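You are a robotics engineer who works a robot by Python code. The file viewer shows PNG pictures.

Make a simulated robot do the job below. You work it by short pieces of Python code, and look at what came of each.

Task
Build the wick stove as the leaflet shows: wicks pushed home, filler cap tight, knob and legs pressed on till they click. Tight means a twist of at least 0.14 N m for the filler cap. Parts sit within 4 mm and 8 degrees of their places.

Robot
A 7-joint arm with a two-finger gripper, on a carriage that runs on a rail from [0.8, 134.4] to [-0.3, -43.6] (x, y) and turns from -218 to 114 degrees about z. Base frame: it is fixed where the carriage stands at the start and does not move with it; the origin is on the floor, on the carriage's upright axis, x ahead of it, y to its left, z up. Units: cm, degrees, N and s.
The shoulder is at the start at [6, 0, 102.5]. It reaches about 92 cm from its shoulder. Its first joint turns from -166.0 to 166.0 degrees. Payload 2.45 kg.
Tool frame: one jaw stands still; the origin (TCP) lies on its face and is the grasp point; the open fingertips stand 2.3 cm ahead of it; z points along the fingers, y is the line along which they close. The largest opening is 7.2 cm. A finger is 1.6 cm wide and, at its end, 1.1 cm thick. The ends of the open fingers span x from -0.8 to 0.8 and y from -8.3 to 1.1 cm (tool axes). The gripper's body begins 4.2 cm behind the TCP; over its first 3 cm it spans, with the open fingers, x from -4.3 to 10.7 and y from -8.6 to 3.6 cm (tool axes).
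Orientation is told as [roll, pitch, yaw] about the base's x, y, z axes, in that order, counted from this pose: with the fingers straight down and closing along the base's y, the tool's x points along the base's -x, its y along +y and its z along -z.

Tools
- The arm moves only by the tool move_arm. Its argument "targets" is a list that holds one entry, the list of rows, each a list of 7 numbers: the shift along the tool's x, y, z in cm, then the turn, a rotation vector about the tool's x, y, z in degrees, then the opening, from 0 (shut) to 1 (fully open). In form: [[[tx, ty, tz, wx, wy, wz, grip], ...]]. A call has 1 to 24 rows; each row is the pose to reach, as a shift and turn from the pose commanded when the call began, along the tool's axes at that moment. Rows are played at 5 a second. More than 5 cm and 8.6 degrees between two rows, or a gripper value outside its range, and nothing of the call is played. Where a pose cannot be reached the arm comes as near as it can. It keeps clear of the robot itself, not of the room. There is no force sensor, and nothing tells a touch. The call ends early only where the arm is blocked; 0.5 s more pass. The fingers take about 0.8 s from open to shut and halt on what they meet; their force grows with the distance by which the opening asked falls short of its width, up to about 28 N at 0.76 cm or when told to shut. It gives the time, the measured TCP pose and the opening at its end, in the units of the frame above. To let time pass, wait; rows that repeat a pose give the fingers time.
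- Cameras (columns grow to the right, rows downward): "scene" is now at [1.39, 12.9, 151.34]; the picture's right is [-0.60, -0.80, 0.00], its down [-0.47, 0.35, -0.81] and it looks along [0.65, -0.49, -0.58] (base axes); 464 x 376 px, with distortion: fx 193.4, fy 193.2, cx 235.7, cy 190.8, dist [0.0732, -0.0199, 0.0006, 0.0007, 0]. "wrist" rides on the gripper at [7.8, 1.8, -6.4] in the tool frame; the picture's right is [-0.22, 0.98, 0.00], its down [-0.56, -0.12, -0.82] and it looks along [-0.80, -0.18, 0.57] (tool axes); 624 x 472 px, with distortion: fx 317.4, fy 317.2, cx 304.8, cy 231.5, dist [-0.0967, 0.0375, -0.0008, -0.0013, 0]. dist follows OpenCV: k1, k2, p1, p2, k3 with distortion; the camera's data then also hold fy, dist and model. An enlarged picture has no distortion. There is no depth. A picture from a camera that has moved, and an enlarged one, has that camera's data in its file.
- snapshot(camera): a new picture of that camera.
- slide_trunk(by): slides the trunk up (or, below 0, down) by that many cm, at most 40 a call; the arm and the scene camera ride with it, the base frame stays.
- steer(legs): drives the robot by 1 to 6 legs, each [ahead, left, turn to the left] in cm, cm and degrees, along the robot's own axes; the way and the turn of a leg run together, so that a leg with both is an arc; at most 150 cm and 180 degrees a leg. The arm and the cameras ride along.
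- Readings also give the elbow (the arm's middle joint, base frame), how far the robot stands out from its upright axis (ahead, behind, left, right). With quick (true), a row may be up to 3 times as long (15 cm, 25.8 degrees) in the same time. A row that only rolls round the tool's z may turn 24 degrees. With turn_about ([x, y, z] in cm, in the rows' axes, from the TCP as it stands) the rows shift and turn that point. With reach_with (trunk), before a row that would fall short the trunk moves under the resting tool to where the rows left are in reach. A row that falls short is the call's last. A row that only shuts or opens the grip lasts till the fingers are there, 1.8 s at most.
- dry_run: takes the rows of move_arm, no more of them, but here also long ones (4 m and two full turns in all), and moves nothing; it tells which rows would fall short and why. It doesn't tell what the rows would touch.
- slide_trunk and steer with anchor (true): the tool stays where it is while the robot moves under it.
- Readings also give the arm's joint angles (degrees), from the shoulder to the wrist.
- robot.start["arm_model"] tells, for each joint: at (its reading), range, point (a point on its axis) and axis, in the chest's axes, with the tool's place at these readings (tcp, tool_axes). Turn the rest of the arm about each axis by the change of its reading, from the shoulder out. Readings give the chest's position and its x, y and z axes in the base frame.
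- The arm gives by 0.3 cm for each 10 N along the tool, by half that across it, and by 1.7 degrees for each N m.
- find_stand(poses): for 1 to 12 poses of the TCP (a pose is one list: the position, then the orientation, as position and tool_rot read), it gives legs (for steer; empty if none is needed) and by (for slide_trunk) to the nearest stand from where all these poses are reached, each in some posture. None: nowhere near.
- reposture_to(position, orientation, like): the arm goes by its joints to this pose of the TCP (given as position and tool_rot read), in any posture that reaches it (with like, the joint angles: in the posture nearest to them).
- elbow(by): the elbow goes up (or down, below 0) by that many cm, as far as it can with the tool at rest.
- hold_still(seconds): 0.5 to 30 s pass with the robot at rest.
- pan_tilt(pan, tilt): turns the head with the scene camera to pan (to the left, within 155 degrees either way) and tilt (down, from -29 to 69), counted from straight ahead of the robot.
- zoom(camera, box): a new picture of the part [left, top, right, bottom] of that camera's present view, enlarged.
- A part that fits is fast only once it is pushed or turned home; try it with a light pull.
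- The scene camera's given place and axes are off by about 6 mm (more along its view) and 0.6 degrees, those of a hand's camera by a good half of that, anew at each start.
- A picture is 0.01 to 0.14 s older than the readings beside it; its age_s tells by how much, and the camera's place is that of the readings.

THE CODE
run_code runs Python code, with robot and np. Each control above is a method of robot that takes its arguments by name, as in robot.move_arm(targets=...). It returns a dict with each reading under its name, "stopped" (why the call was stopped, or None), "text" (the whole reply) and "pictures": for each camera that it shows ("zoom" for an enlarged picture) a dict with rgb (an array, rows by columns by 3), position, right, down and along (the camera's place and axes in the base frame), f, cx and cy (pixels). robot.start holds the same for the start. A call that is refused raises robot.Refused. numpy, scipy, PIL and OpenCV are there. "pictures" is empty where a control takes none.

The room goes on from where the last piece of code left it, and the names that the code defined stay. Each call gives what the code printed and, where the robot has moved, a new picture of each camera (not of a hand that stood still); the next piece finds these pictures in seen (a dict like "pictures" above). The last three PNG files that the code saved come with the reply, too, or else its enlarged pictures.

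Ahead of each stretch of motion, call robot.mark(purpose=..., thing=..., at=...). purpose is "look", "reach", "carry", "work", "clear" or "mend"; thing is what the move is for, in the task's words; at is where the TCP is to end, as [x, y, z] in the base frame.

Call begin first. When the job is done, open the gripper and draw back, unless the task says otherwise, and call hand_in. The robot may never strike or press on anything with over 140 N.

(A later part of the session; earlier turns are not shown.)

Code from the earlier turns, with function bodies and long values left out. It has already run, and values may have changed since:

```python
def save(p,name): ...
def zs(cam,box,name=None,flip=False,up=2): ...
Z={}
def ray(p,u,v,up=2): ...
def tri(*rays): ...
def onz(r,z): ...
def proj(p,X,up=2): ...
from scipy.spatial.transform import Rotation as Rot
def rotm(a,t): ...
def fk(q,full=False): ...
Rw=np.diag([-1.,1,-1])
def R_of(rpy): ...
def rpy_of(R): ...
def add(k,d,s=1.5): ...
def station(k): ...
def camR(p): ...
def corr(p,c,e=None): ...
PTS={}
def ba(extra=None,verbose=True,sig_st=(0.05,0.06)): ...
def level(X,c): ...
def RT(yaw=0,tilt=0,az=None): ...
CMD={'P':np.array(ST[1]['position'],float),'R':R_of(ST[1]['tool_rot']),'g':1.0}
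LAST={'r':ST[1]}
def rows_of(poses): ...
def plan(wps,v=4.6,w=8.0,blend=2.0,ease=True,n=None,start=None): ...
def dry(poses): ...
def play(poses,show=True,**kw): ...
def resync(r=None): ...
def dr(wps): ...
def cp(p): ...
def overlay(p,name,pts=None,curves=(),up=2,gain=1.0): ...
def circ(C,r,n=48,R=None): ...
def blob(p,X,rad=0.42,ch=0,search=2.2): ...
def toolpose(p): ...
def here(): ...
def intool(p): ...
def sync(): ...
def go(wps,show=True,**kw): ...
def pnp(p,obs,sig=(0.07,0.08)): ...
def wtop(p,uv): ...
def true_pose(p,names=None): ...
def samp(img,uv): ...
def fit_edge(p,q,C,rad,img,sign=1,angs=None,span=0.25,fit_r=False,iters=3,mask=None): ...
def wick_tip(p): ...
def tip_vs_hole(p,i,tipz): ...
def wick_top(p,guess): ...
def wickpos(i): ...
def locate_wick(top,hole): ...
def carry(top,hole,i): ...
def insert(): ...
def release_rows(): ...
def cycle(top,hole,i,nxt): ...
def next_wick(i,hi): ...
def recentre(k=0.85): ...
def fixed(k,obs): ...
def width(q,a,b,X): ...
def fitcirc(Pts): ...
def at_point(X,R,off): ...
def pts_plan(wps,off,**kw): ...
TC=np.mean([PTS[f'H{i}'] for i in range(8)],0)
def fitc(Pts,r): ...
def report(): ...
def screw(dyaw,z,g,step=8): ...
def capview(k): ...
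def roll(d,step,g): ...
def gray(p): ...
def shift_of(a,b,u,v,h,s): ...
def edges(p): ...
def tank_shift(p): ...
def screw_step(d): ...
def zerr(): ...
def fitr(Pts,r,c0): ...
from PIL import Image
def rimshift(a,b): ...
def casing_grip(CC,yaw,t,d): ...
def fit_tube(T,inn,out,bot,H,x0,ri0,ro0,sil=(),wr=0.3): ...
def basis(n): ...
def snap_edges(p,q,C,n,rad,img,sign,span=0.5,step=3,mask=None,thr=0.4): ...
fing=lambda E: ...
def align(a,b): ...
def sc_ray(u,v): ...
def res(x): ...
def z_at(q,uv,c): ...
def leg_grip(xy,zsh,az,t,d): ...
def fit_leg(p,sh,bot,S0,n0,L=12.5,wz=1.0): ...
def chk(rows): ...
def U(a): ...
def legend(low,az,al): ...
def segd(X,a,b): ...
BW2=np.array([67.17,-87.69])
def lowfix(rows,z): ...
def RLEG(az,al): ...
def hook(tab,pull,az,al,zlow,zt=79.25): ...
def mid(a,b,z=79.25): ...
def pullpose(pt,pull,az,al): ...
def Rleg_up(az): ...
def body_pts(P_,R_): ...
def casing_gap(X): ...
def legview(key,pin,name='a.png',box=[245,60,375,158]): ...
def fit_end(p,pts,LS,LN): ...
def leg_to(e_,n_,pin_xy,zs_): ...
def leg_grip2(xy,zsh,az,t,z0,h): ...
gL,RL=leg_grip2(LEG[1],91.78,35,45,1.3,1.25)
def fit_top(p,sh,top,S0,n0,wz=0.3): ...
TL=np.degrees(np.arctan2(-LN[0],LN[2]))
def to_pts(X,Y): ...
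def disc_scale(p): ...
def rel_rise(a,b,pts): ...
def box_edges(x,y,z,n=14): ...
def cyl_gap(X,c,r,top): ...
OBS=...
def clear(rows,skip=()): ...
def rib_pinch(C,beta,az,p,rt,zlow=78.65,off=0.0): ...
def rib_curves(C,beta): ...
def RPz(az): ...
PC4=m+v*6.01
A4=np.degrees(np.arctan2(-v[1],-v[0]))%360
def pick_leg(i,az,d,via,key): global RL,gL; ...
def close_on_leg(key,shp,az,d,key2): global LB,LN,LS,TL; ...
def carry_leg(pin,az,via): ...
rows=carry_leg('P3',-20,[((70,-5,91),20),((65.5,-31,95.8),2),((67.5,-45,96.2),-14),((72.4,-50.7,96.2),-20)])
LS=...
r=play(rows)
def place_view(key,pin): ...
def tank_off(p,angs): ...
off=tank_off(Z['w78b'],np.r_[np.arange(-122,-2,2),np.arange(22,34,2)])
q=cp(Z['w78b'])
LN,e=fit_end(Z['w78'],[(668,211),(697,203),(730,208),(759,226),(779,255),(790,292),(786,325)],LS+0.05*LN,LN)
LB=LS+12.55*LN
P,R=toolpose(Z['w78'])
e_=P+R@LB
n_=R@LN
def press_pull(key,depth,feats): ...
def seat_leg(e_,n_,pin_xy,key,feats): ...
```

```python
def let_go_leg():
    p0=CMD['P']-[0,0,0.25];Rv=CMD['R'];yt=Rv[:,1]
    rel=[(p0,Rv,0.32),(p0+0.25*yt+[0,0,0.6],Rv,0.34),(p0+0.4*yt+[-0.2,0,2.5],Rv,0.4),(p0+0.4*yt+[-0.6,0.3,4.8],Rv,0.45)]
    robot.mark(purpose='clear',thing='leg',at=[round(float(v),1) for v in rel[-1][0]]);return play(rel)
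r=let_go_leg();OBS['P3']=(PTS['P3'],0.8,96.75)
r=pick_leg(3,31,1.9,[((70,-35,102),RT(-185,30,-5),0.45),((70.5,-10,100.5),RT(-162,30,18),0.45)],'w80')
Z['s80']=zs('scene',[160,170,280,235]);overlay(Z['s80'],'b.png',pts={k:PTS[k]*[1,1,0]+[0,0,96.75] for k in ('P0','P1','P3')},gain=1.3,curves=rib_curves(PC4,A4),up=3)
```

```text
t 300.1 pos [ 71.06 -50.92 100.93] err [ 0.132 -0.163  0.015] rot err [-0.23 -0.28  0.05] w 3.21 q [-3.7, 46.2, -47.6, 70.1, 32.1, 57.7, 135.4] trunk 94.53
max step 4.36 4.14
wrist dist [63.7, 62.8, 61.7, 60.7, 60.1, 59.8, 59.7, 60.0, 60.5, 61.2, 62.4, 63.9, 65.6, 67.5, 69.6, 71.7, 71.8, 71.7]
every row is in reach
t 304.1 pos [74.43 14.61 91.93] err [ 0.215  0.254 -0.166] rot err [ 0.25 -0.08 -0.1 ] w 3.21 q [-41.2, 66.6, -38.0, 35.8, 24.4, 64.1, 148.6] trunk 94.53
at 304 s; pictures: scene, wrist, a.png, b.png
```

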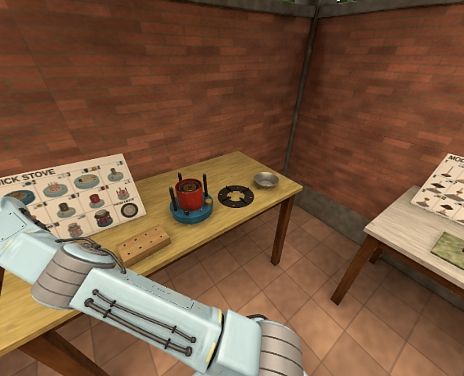

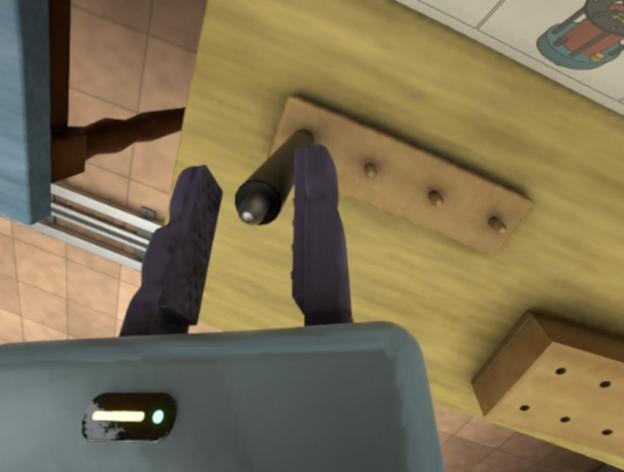

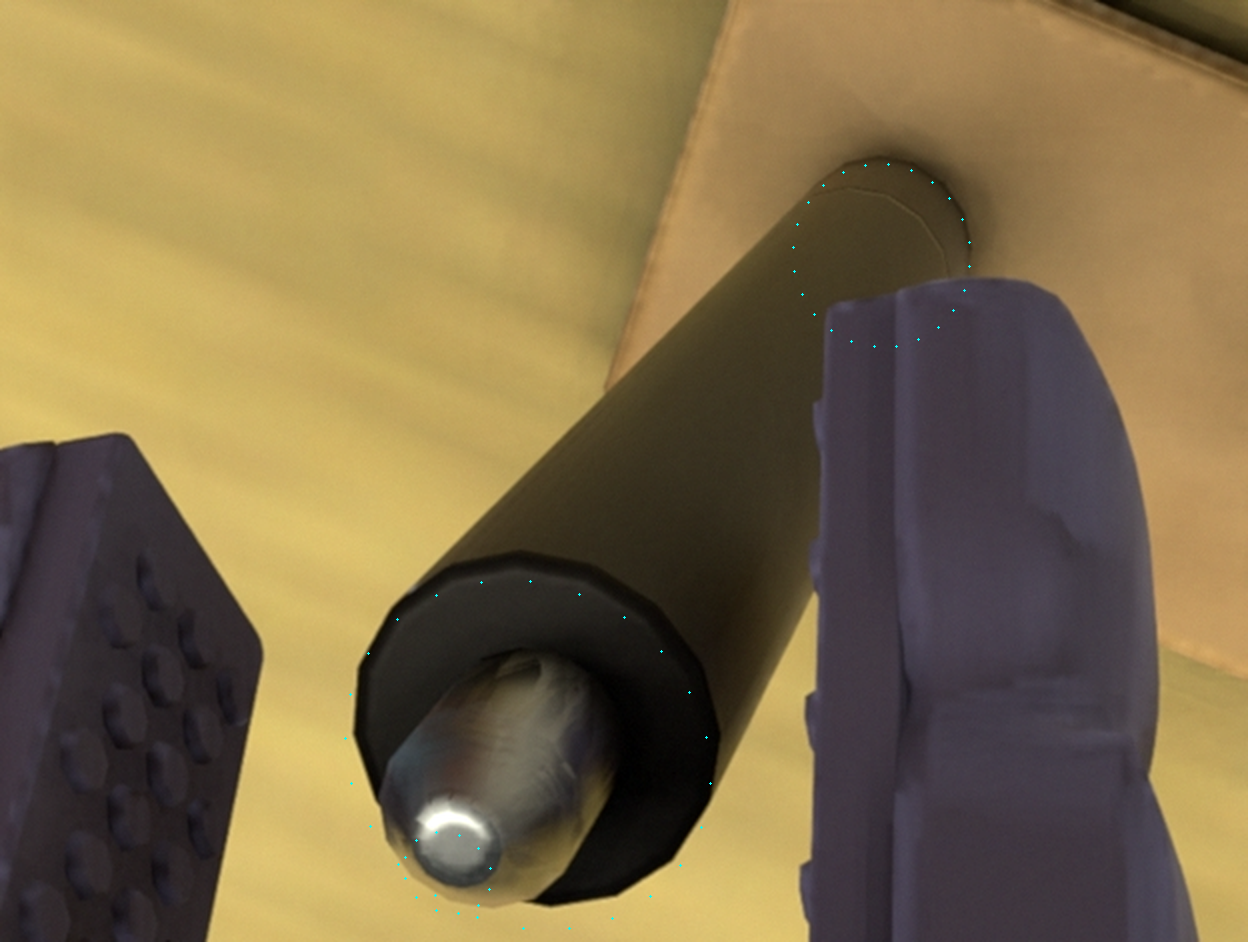

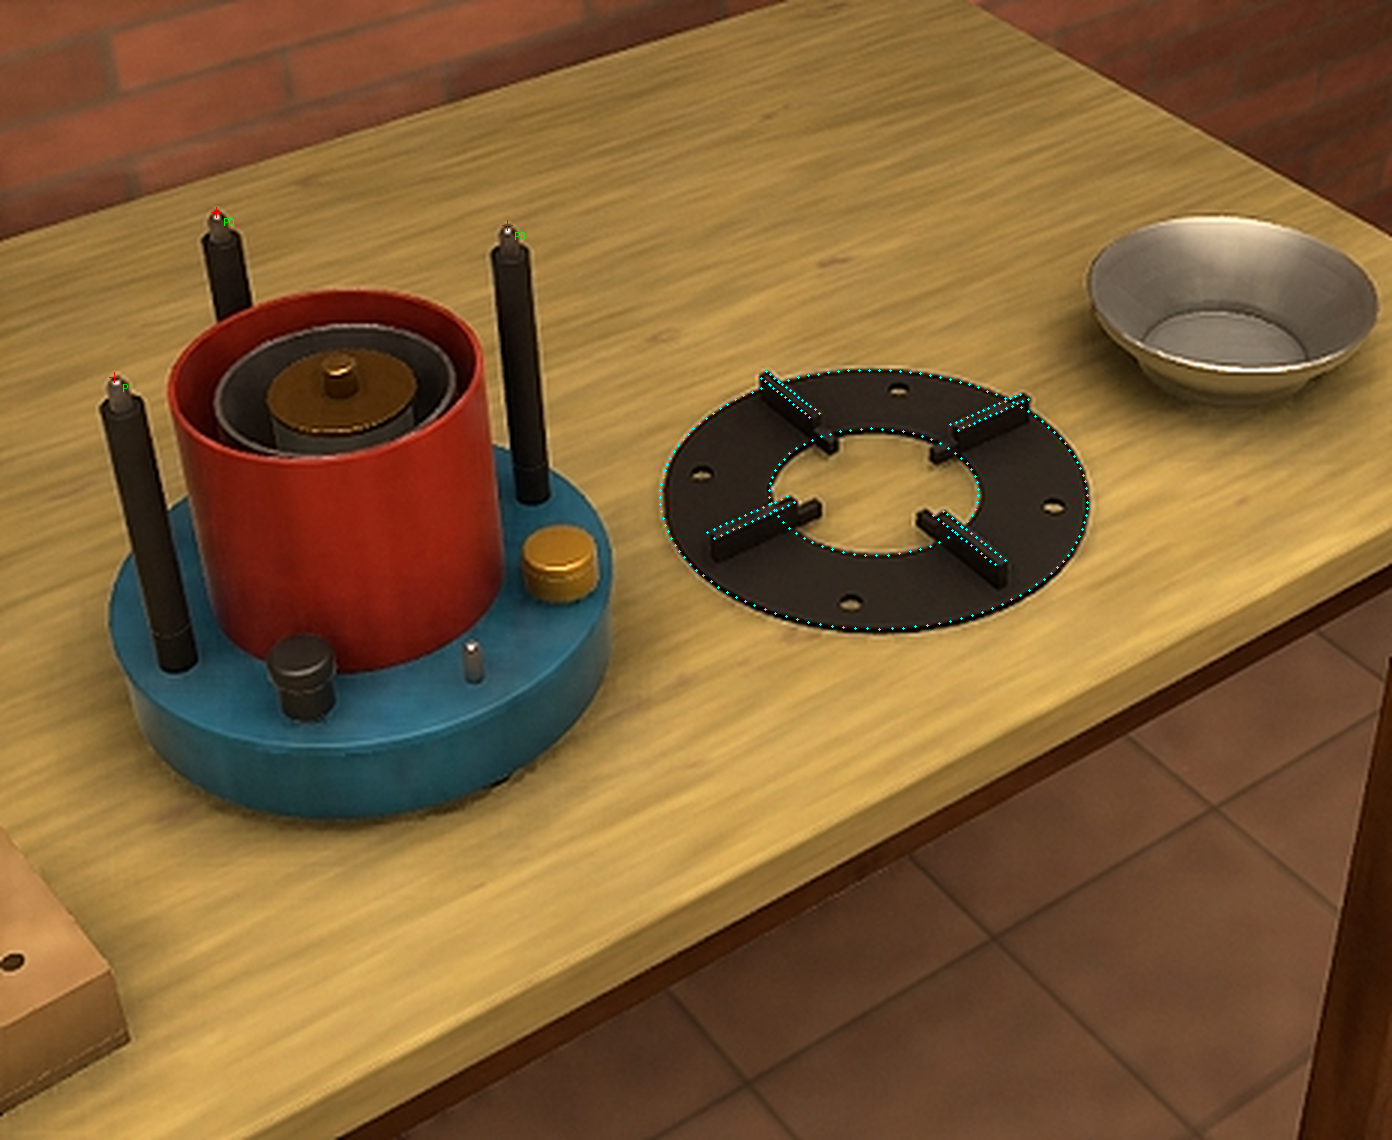

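```python
r=close_on_leg('w80',[(520,550),(592,564),(660,607),(704,668),(720,738),(710,806),(674,861),(617,897),(552,907),(354,735),(359,665),(388,607),(447,566)],31,1.9,'w81')
assert 1.3<r['gripper_width']<1.6
Image.fromarray(Z['w81']['rgb']).resize((1248,942),Image.LANCZOS).save('c.png')
rows=carry_leg('P2',-5,[((69,0,88.5),22),((62.6,-30,89.5),4),((63.2,-41,89.5),-5)])
rows=[(CMD['P']+[0,0,z],RL,0.0) for z in (0.3,1.1,2.3)]
b0=CMD['P']+RL@LB;R0=Rleg_up(-5);tgt=PTS['P2']*[1,1,0]+[-0.15,-0.05,85.7]
rows+=pts_plan([(b0+[-0.8,-1.0,5.3],RL),((69,0,88.5),Rleg_up(22)),((62.6,-30,89.5),Rleg_up(4)),(tgt+[-0.2,0.3,3.3],R0),(tgt,R0)],LB,v=4.6,blend=1.6,start=(b0+[0,0,2.3],RL,0.0))
chk(rows);clear(rows);print(len(rows),{k:round(float(min(cyl_gap(np.linspace(P_+R_@LB,P_+R_@LS,13),*OBS[k]) for P_,R_,g in rows))-0.8,1) for k in OBS if k!='P2'})
rr=dry(rows)
if 'every' in rr['text']:
    r=play(rows);place_view('w82','P2')
```

```text
[74.212 15.937  0.796] 0.007636427340888985
shift [ 0.048 -0.386 -0.258]
t 305.5 pos [74.12 14.96 92.38] err [0.179 0.318 0.036] rot err [ 0.25 -0.08 -0.1 ] w 1.47 q [-41.7, 66.1, -38.1, 36.3, 24.3, 64.1, 148.7] trunk 94.53
[ 0.169 -0.66   0.671] [-0.503  0.001  0.864] 30.191609792224245
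max step 4.51 3.67
wrist dist [71.8, 71.9, 72.2, 72.1, 71.1, 68.4, 65.9, 63.5, 61.3, 59.2, 57.4, 55.9, 54.7, 53.7, 53.2, 53.7, 54.6, 55.8, 54.9, 54.3]
{'P1-box': 10.1, 'casing-link': 10.2, 'casing-box': 10.4, 'P3-box': 11.4, 'P1-link': 13.4, 'P3-link': 13.4, 'P0-box': 15.2}
20 {'tank': 1.9, 'casing': 1.7, 'P0': 15.5, 'P1': 7.3, 'P3': 10.5, 'cap': 4.0, 'knob': 3.6, 'bowl': 37.5}
max step 4.33 3.24
wrist dist [71.8, 71.9, 72.2, 72.0, 71.0, 68.5, 66.0, 63.8, 61.6, 59.6, 57.9, 56.3, 55.0, 54.0, 53.3, 53.4, 54.1, 55.0, 54.7, 54.3]
{'P1-box': 10.1, 'casing-link': 10.2, 'casing-box': 10.4, 'P3-box': 11.4, 'P1-link': 13.4, 'P3-link': 13.4, 'P0-box': 15.2}
20 {'tank': 1.9, 'casing': 1.7, 'P0': 15.5, 'P1': 7.3, 'P3': 10.5, 'cap': 4.0, 'knob': 3.0, 'bowl': 37.5}
every row is in reach
t 310.0 pos [ 63.   -42.88  98.77] err [ 0.032 -0.004  0.025] rot err [-0.07 -0.2  -0.3 ] w 1.47 q [-11.3, 31.7, -42.0, 97.3, 40.1, 43.7, 116.1] trunk 94.53
end [ 63.794 -42.059  85.804] [ 0.004 -0.002 -1.   ]
at 310 s; pictures: scene, wrist, c.png, b.png, a.png
```

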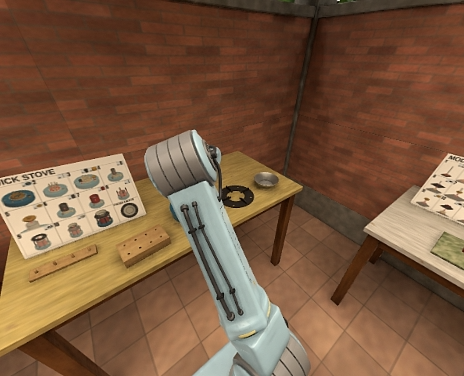

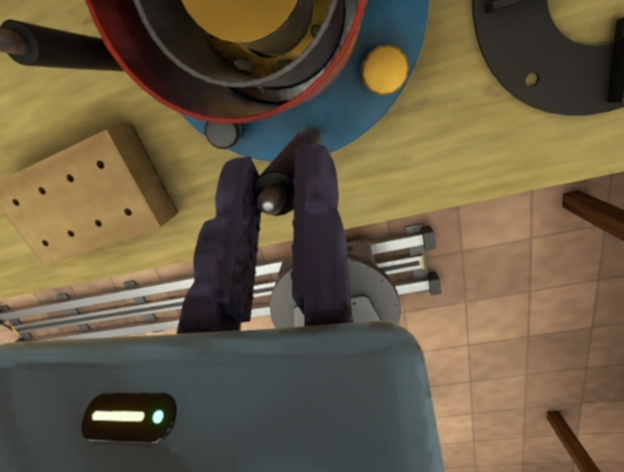

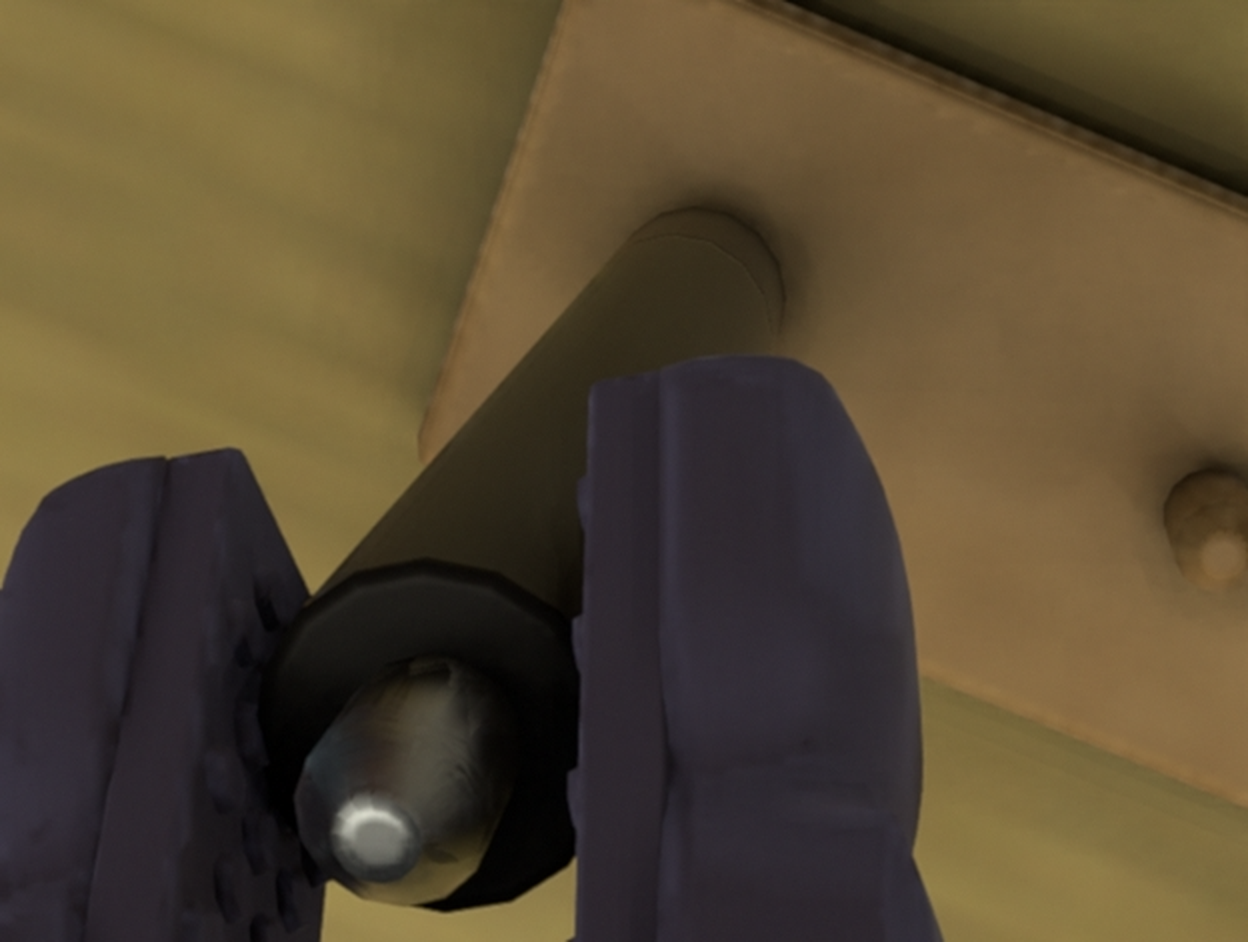

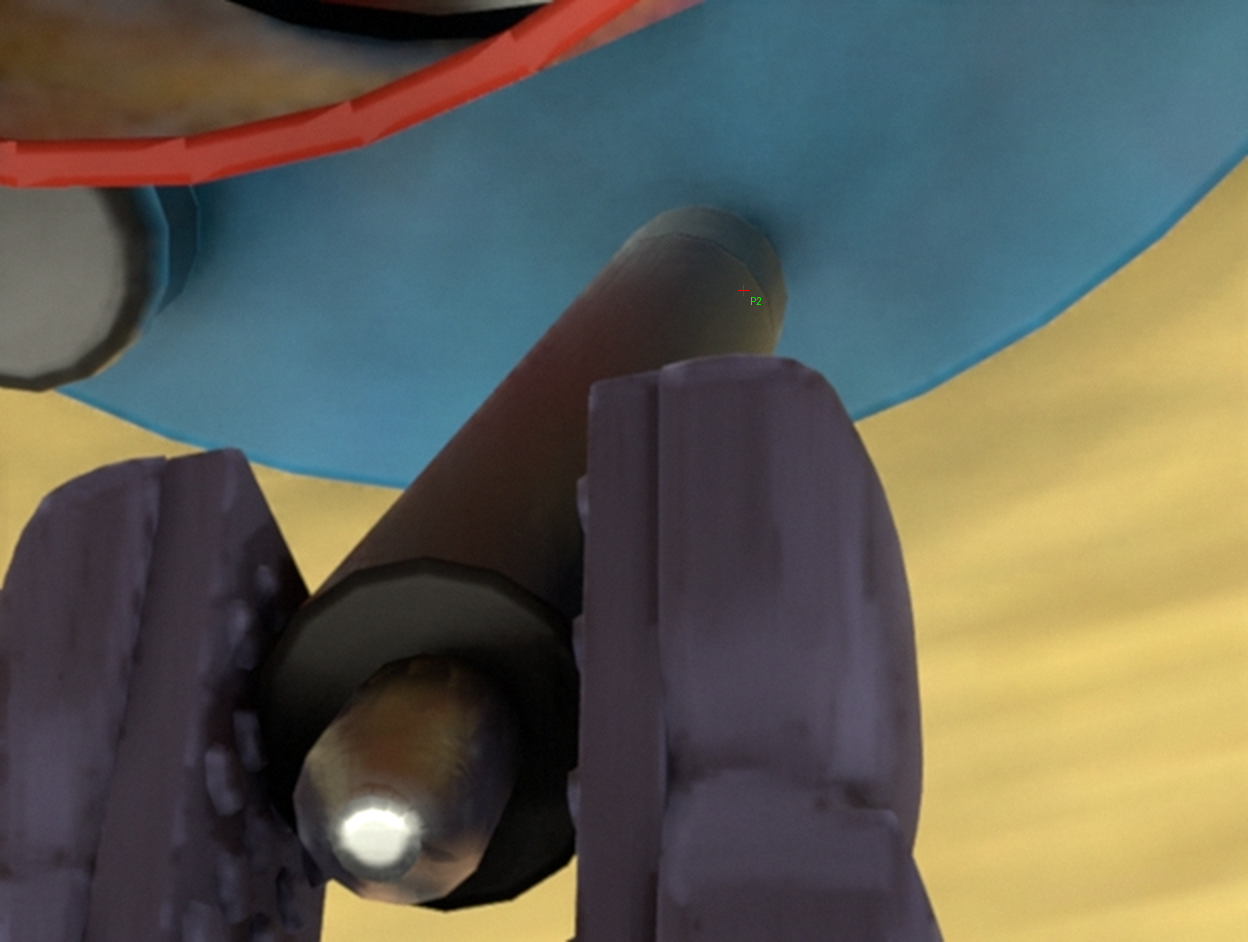

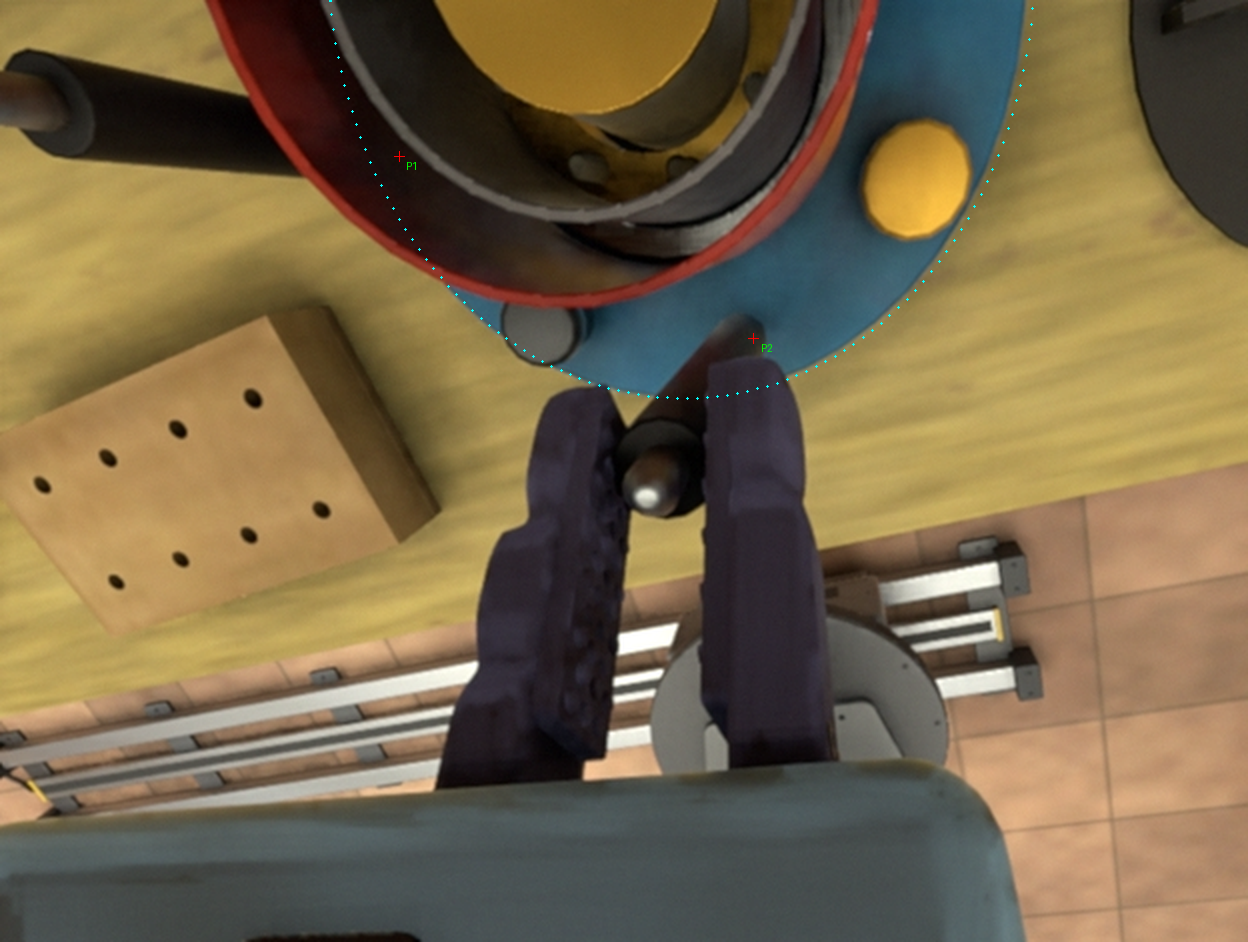

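```python
off=tank_off(Z['w82b'],np.r_[np.arange(124,130,2),np.arange(150,156,2),np.arange(160,168,2),np.arange(186,222,2),np.arange(240,262,2)])
LS,LN,e=fit_leg(Z['w82'],[(415,557),(490,570),(550,602),(350,575),(290,620),(260,690),(447,912),(520,896),(570,863)],[(640,226),(665,211),(695,205),(728,210),(757,228),(779,258),(788,295),(784,328)],LS,LN,L=12.55,wz=1.0)
LB=LS+12.55*LN;P,R=toolpose(Z['w82']);e_=P+R@LB;n_=R@LN;print(LS,LN,e,'end',e_,n_,'pin',PTS['P2'][:2]+off)
assert np.abs(off).max()<0.3
seat_leg(e_,n_,PTS['P2'][:2]+off,'w83',((110,70),(230,40),(250,130),(480,90),(190,250)))
```

```text
tank (array([ 72.222, -41.499,  83.   ]), 10.36, 0.011978323995636586, 35)
[ 0.235 -0.65   0.711] [-0.506 -0.01   0.862] 0.012733316524152438 end [ 63.831 -41.94   85.804] [ 0.001  0.009 -1.   ] pin [ 63.754 -42.027]
t 311.2 pos [ 63.07 -42.89  96.94] err [ 0.169 -0.043 -0.008] rot err [-0.05  0.09 -0.2 ] w 1.47 q [-10.6, 32.8, -40.8, 98.7, 42.6, 41.2, 114.6] trunk 94.53
end [ 63.536 -42.129  83.932] 83.88707909529492
t 312.2 pos [ 62.88 -42.94  96.14] err [-0.021 -0.093  1.102] rot err [ 0.32 -0.64 -0.15] w 1.47 q [-9.5, 33.2, -39.2, 99.6, 45.4, 39.4, 112.7] trunk 94.54
pressed: end [ 63.571 -42.071  83.193] [ 63.593 -42.251  83.099]
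t 313.0 pos [ 62.92 -42.93  96.15] err [ 0.019 -0.083 -0.208] rot err [ 0.16 -0.43 -0.05] w 1.47 q [-9.8, 33.0, -39.6, 99.6, 44.7, 39.7, 113.2] trunk 94.53
pulled: end [ 63.736 -42.193  83.   ] [ 63.583 -42.275  83.105]
picture shift [(-1.0, 0.0, 0.94), (-1.0, 0.0, 0.98), (1.0, 1.0, 0.94), (0.0, 0.0, 0.99), (0.0, 0.0, 0.97)]
at 313 s; pictures: scene, wrist, a.png, b.png
```

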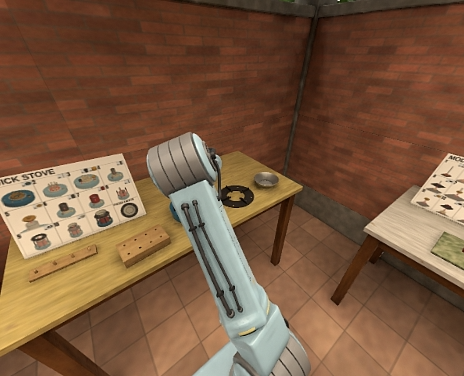

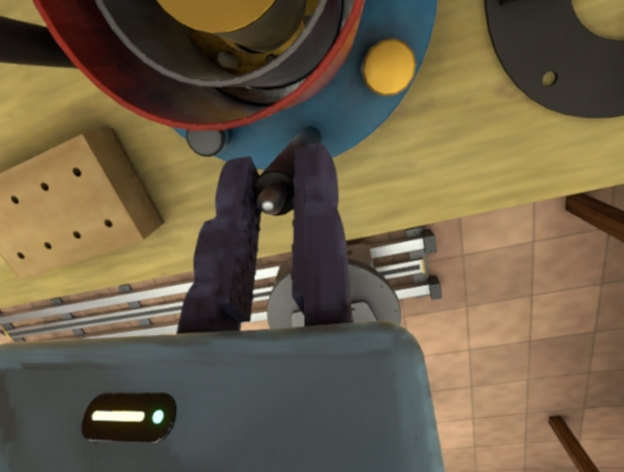

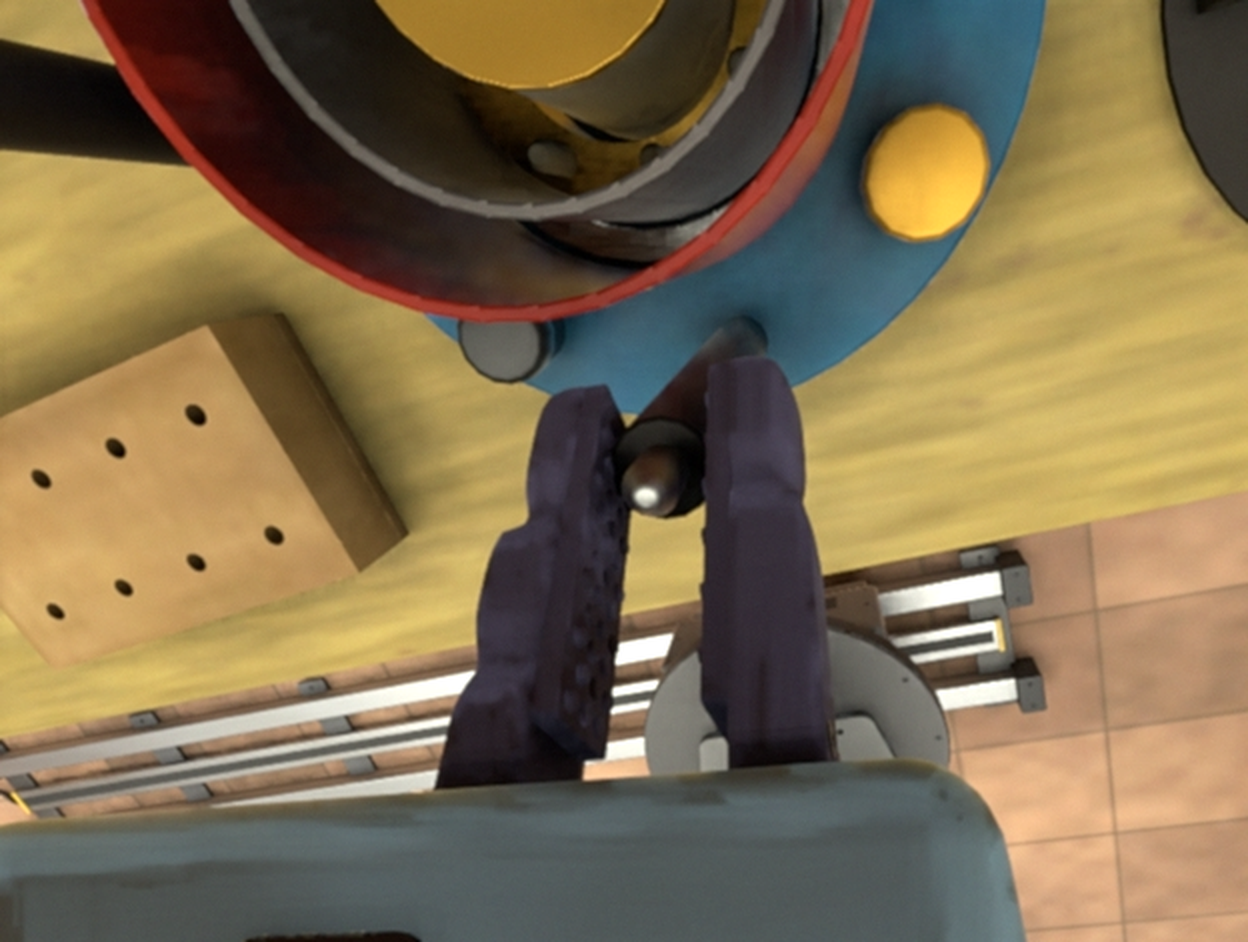

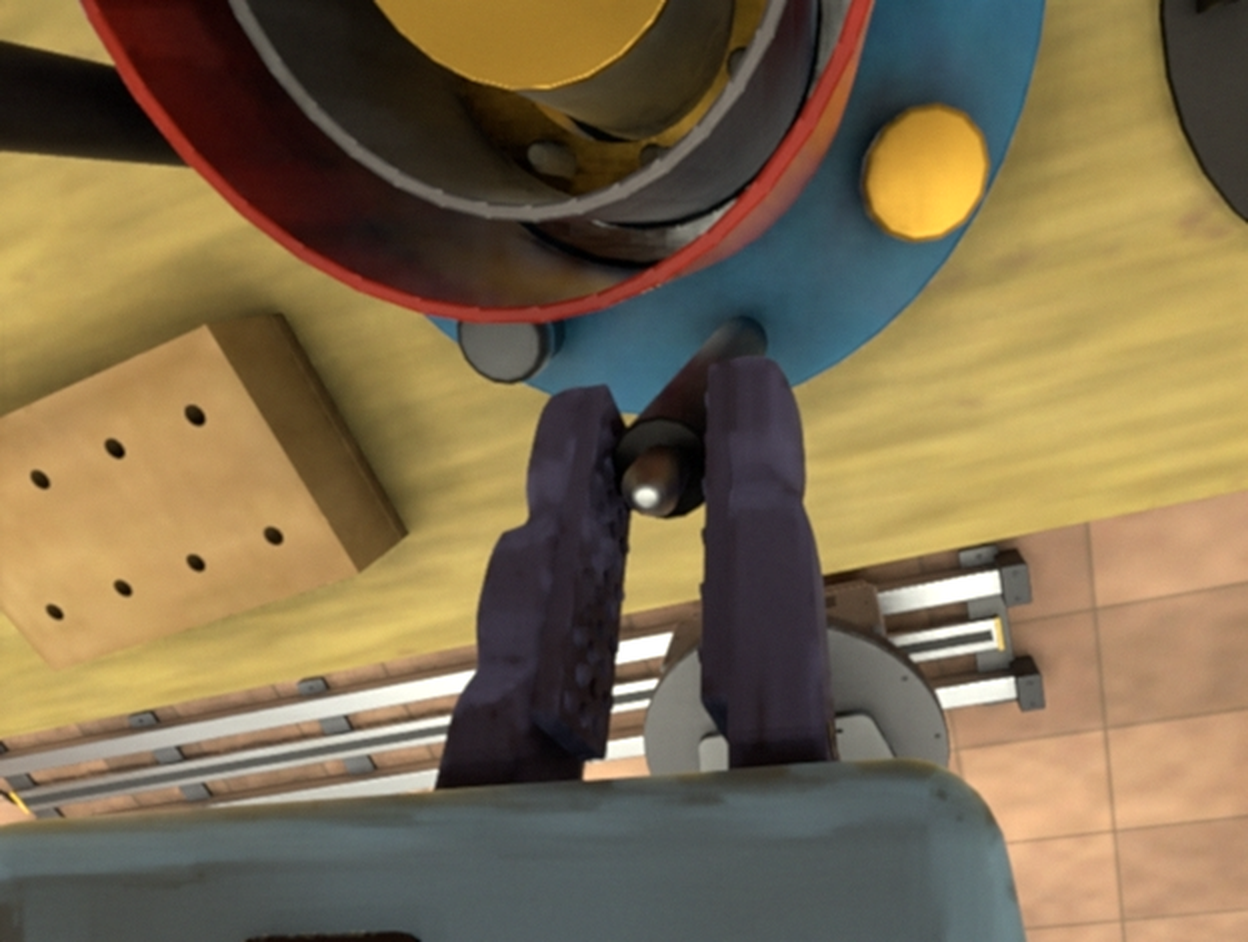

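```python
r=let_go_leg();OBS['P2']=(PTS['P2'],0.8,96.75)
Z['w84']=zs('wrist',[0,0,520,393]);overlay(Z['w84'],'b.png',pts={k:PTS[k]*[1,1,0]+[0,0,96.75] for k in ('P0','P1','P2','P3')},gain=1.4,curves=[circ(np.r_[TC[:2],83],10.37,180)])
def rib_long(C,beta,tilt,ztip,inner=0.0):
    yaw=beta+90-360;R=RT(yaw,tilt,yaw+180)
    return np.r_[C[:2],ztip]+(3.38-inner)*U(beta)-R@np.array([0,0.04,2.27]),R
BETA=A4-90;gT,RTp=rib_long(PC4,BETA,6,78.95,inner=0.55);gT=gT-[0.12,0,0]
shn=np.array(LAST['r']['chest position'])+6*np.array(LAST['r']['chest axes'][0]);print(gT,np.linalg.norm(gT-18.2*RTp[:,2]-shn))
rows=plan([((62.5,-52,101.5),RT(-183,24,-3),0.6),((66,-63,95),RT(-181,12,-1),0.9),(gT+[-0.3,-0.2,5],RTp,1.0),(gT+[0,0,2.0],RTp,1.0),(gT,RTp,1.0)],v=4.0,blend=1.5)
chk(rows);clear(rows)
fing=np.array([[x,y,z] for x in (-0.8,0.8) for y in (1.4,-8.6) for z in (2.27,-1,-4)])
print('fingers',{k:round(float(min(cyl_gap(P_+(fing*[1,0,1]+np.c_[0*fing[:,0],np.where(fing[:,1]<0,-1.4-7.2*g,1.4),0*fing[:,0]])@R_.T,*OBS[k]) for P_,R_,g in rows)),1) for k in ('tank','casing','P2','P3','cap')})
rr=dry(rows)
```

```text
t 314.3 pos [ 62.4  -42.9  100.99] err [0.134 0.045 0.078] rot err [ 0.02 -0.11 -0.25] w 3.31 q [-12.7, 29.9, -44.2, 96.7, 36.6, 46.1, 117.6] trunk 94.58
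[ 68.474 -63.395  81.208] 71.29565360371737
max step 3.64 3.34
wrist dist [55.2, 56.6, 59.0, 61.4, 63.9, 66.5, 69.1, 70.2, 71.0, 71.5, 71.4, 71.3]
{'tank-box': 4.2, 'P3-box': 5.0, 'cap-box': 5.7, 'table-box': 7.1, 'P3-wrist': 7.5, 'casing-box': 7.9, 'P2-box': 8.0}
fingers {'tank': 2.9, 'casing': 5.7, 'P2': 2.0, 'P3': 4.8, 'cap': 5.2}
every row is in reach
at 314 s; pictures: scene, wrist, b.png
```

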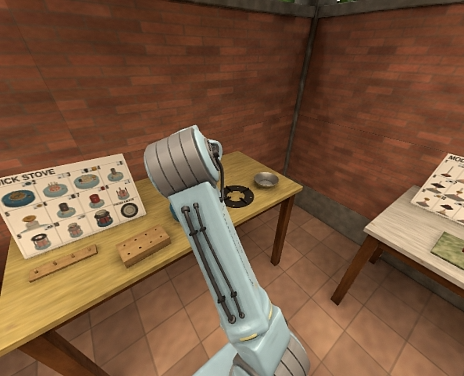

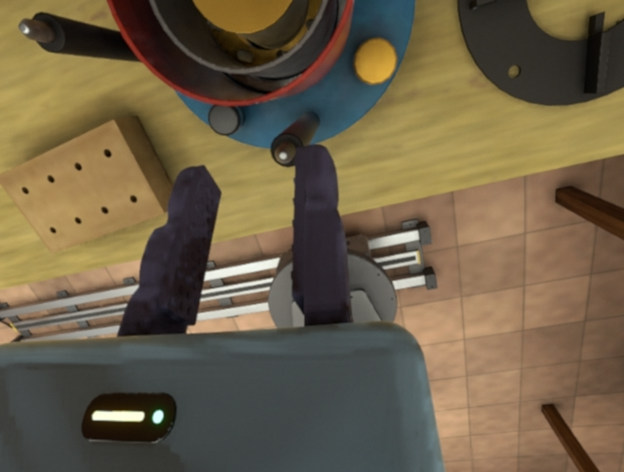

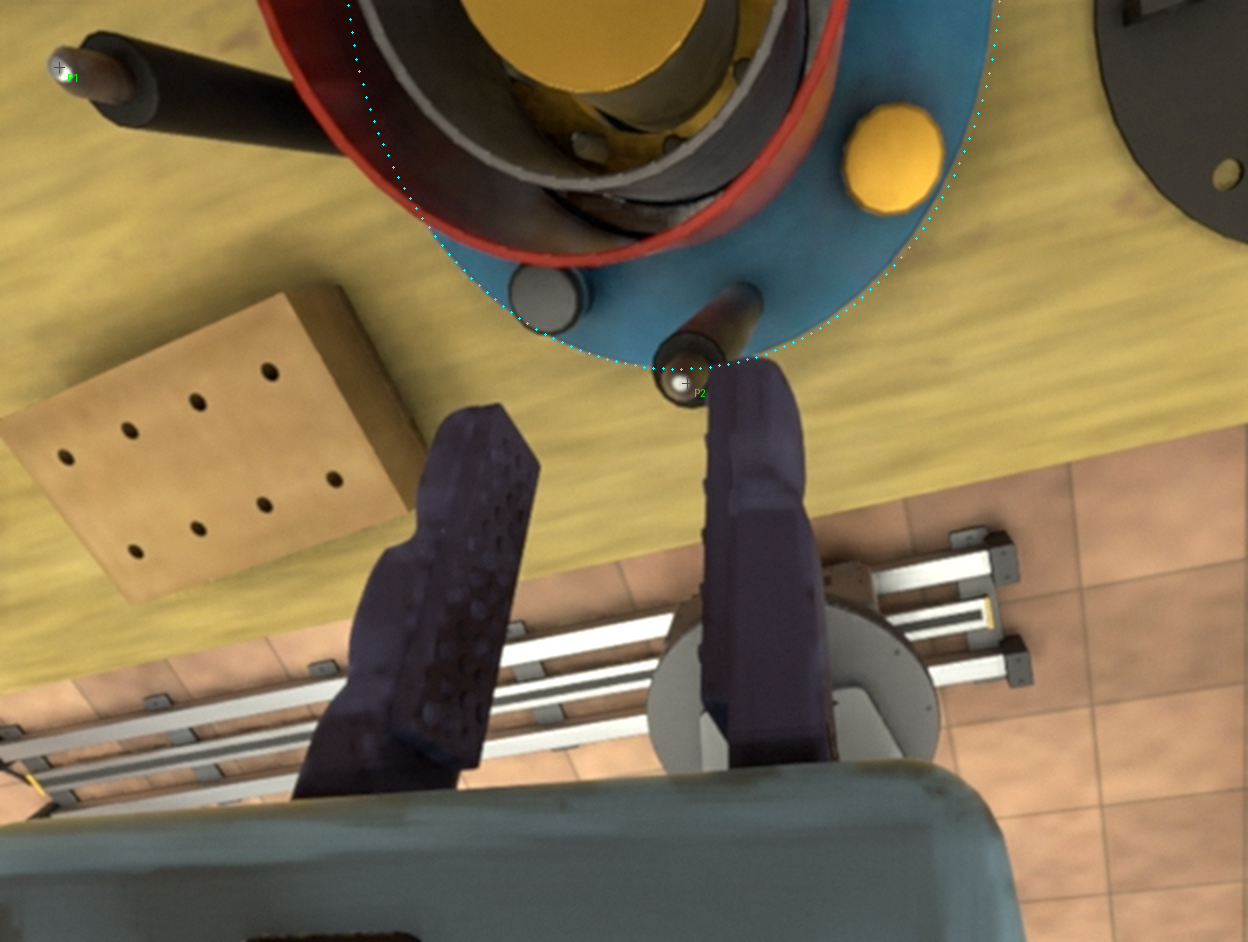

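```python
print(len(rows)); print(np.round(np.array(rows)[[0,len(rows)//2,-1]],2) if not isinstance(rows[0],tuple) else rows[-1])
print(gT, RTp)
print(CMD)
```

```text
12
(array([ 68.474, -63.395,  81.208]), array([[ 0.995, -0.003,  0.105],
       [-0.003, -1.   , -0.   ],
       [ 0.105, -0.   , -0.995]]), 1.0)
[ 68.474 -63.395  81.208] [[ 0.995 -0.003  0.105]
 [-0.003 -1.    -0.   ]
 [ 0.105 -0.    -0.995]]
{'P': array([ 62.266, -42.945, 100.912]), 'R': array([[ 0.861, -0.087,  0.5  ],
       [-0.071, -0.996, -0.051],
       [ 0.503,  0.008, -0.864]]), 'g': 0.45}
at 314 s; pictures: none, as the robot has not moved
```

```python
np.set_printoptions(precision=2,suppress=True)
for P_,R_,g in rows: print(P_, np.degrees(Rot.from_matrix(R_@Rw.T).as_rotvec()).round(1), round(g,2))
chk(rows); clear(rows)
print(OBS)
p=zs('scene',[160,170,280,235])
print(overlay(p,'s.png',pts={'PC':np.r_[PC4[:2],78.4],'BW':np.r_[BW2[:2],82.45]},curves=rib_curves(np.array(PC4),A4)+[circ(np.r_[BW2[:2],82.45],7.36)],up=2))
```

```text
[ 62.3  -44.16 100.99] [-44.5   2.4 169.8] 0.47
[ 62.36 -46.58 101.15] [-42.1   2.  170.9] 0.51
[ 62.45 -50.21 101.38] [-38.6   1.3 172.4] 0.57
[ 62.99 -53.54 100.59] [-34.3   0.9 174. ] 0.64
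[ 63.95 -56.56  98.81] [-29.4   0.6 175.4] 0.72
[ 64.91 -59.58  97.02] [-24.4   0.4 176.7] 0.81
[ 65.87 -62.44  95.13] [-19.4   0.2 177.9] 0.89
[ 66.76 -63.21  91.93] [-15.5   0.1 178.6] 0.93
[ 67.63 -63.45  88.4 ] [-11.7   0.1 179.2] 0.98
[ 68.31 -63.5   84.84] [ -9.4   0.  179.6] 1.0
[ 68.47 -63.4   82.42] [ -9.4   0.  179.6] 1.0
[ 68.47 -63.39  81.21] [ -9.4   0.  179.6] 1.0
max step 3.64 3.34
wrist dist [55.2, 56.6, 59.0, 61.4, 63.9, 66.5, 69.1, 70.2, 71.0, 71.5, 71.4, 71.3]
{'tank-box': 4.2, 'P3-box': 5.0, 'cap-box': 5.7, 'table-box': 7.1, 'P3-wrist': 7.5, 'casing-box': 7.9, 'P2-box': 8.0}
{'tank': (array([ 72.13, -41.68,  85.49]), 10.5, 83.0), 'casing': ((72.1, -41.48), 6.1, 93.55), 'P0': (array([ 80.6 , -41.18,  84.71]), 0.8, 96.75), 'P1': (array([ 71.62, -33.2 ,  84.72]), 0.8, 96.75), 'P2': (array([ 63.66, -42.21,  84.72]), 0.8, 96.75), 'P3': (array([ 72.66, -50.18,  84.71]), 0.8, 96.75), 'cap': ((66.54, -47.95), 1.7, 84.9), 'knob': ((65.85, -36.13), 1.4, 85.7), 'bowl': (array([ 67.17, -87.69]), 7.4, 82.45)}
{'PC': (582.8, 326.3), 'BW': (819.1, 193.9)}
at 314 s; pictures: s.png
```

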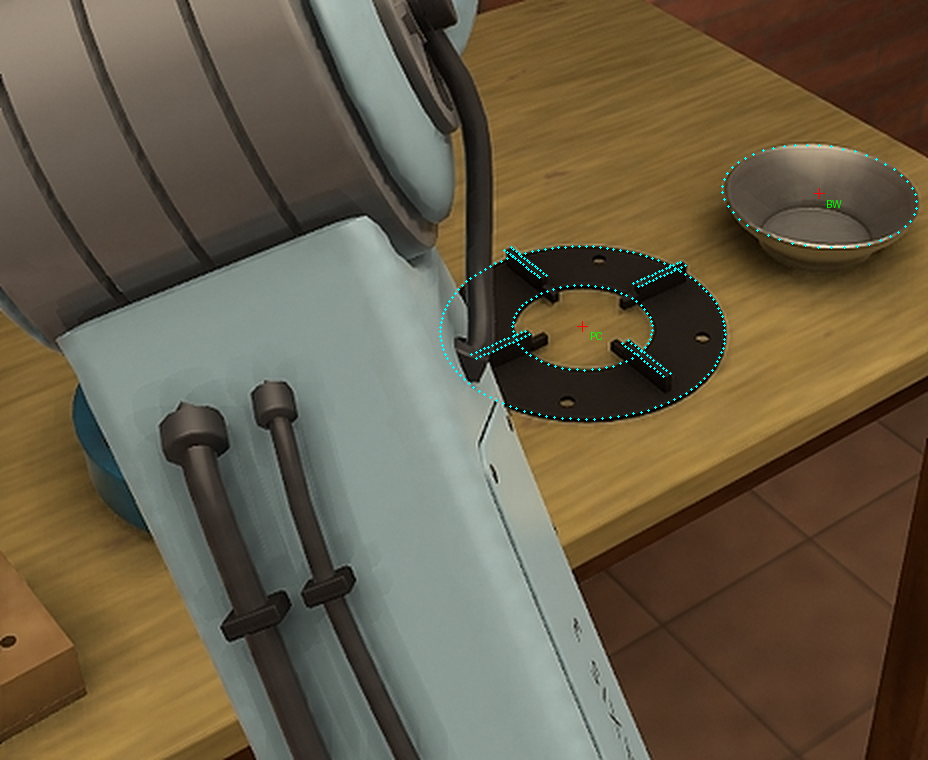

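```python
robot.mark(purpose='reach',thing='top plate',at=[float(x) for x in gT])
r=play(rows)
pw=zs('wrist',[0,0,624,472])
print(overlay(pw,'w.png',pts={},curves=rib_curves(np.array(PC4),A4),up=2,gain=1.6))
print(toolpose(pw))
```

```text
t 317.0 pos [ 68.53 -63.45  81.3 ] err [ 0.06 -0.06  0.09] rot err [ 0.1 -0.2 -0.3] w 7.17 q [20.2, 72.2, -38.2, 39.3, 17.2, 85.5, 109.9] trunk 94.58
{}
(array([ 68.57, -63.41,  81.23]), array([[ 0.99, -0.01,  0.11],
       [-0.01, -1.  ,  0.  ],
       [ 0.11, -0.  , -0.99]]))
at 317 s; pictures: scene, wrist, w.png
```

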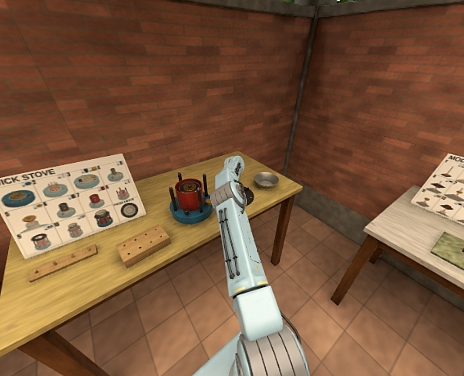

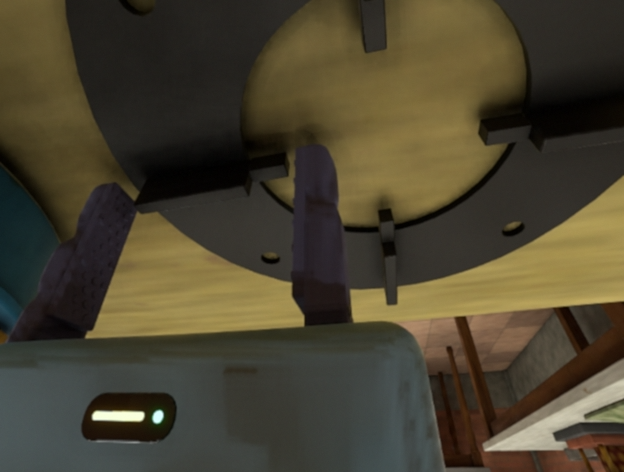

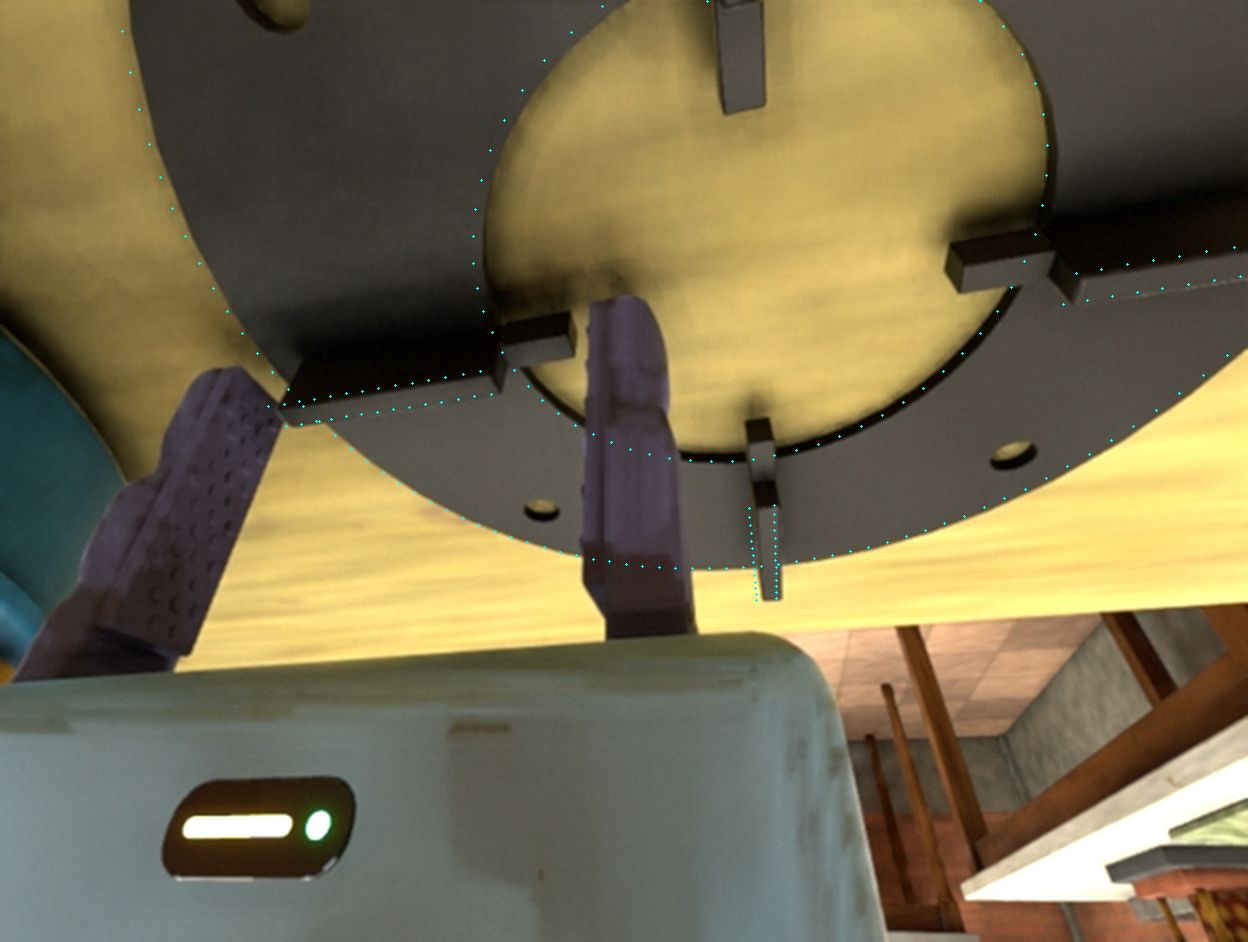

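```python
Z['pl_a']=pw
q=cp(pw)
for n,(u,v,z) in dict(tab_top_near=(570,334,79.25),tab_top_far=(576,356,79.25),tab_bot_near=(571,312,78.4),rib_out_top_near=(280,405,80.0),rib_out_top_far=(288,426,80.0),rib_out_bot=(302,357,78.4),rib_in_near=(491,372,80),rib_in_far=(501,392,80),
   rtab_near=(960,268,79.25),rtab_far=(959,293,79.25),rtab_bot=(949,243,78.4),ftab1=(723,114,79.25),ftab2=(766,106,79.25),ntab1=(747,441,79.25),ntab2=(774,441,79.25),h1=(541,510,78.4),h2=(1014,455,78.4)).items():
    print(n,onz(ray(q,u,v),z))
za=zs('wrist',[230,120,360,218],'a.png'); zb=zs('wrist',[80,150,210,248],'b.png')
def brighten(p,name,g=2.0,up=2):
    I=Image.fromarray(np.clip(255*(p['rgb']/255.)**0.6*g/2,0,255).astype(np.uint8));I=I.resize((I.width*up,I.height*up),Image.LANCZOS);I.save(name)
brighten(za,'a.png',2.4);brighten(zb,'b.png',2.4)
```

```text
tab_top_near [ 69.06 -63.05  79.25]
tab_top_far [ 68.54 -63.02  79.25]
tab_bot_near [ 68.97 -62.98  78.4 ]
rib_out_top_near [ 69.13 -57.22  80.  ]
rib_out_top_far [ 68.58 -57.    80.  ]
rib_out_bot [ 69.07 -57.    78.4 ]
rib_in_near [ 69.08 -61.6   80.  ]
rib_in_far [ 68.57 -61.61  80.  ]
rtab_near [ 69.01 -69.75  79.25]
rtab_far [ 68.51 -69.83  79.25]
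rtab_bot [ 68.96 -69.87  78.4 ]
ftab1 [ 72.21 -66.13  79.25]
ftab2 [ 72.18 -66.71  79.25]
ntab1 [ 65.47 -66.09  79.25]
ntab2 [ 65.35 -66.67  79.25]
h1 [ 62.8  -60.37  78.4 ]
h2 [ 62.75 -72.43  78.4 ]
at 317 s; pictures: a.png, b.png
```

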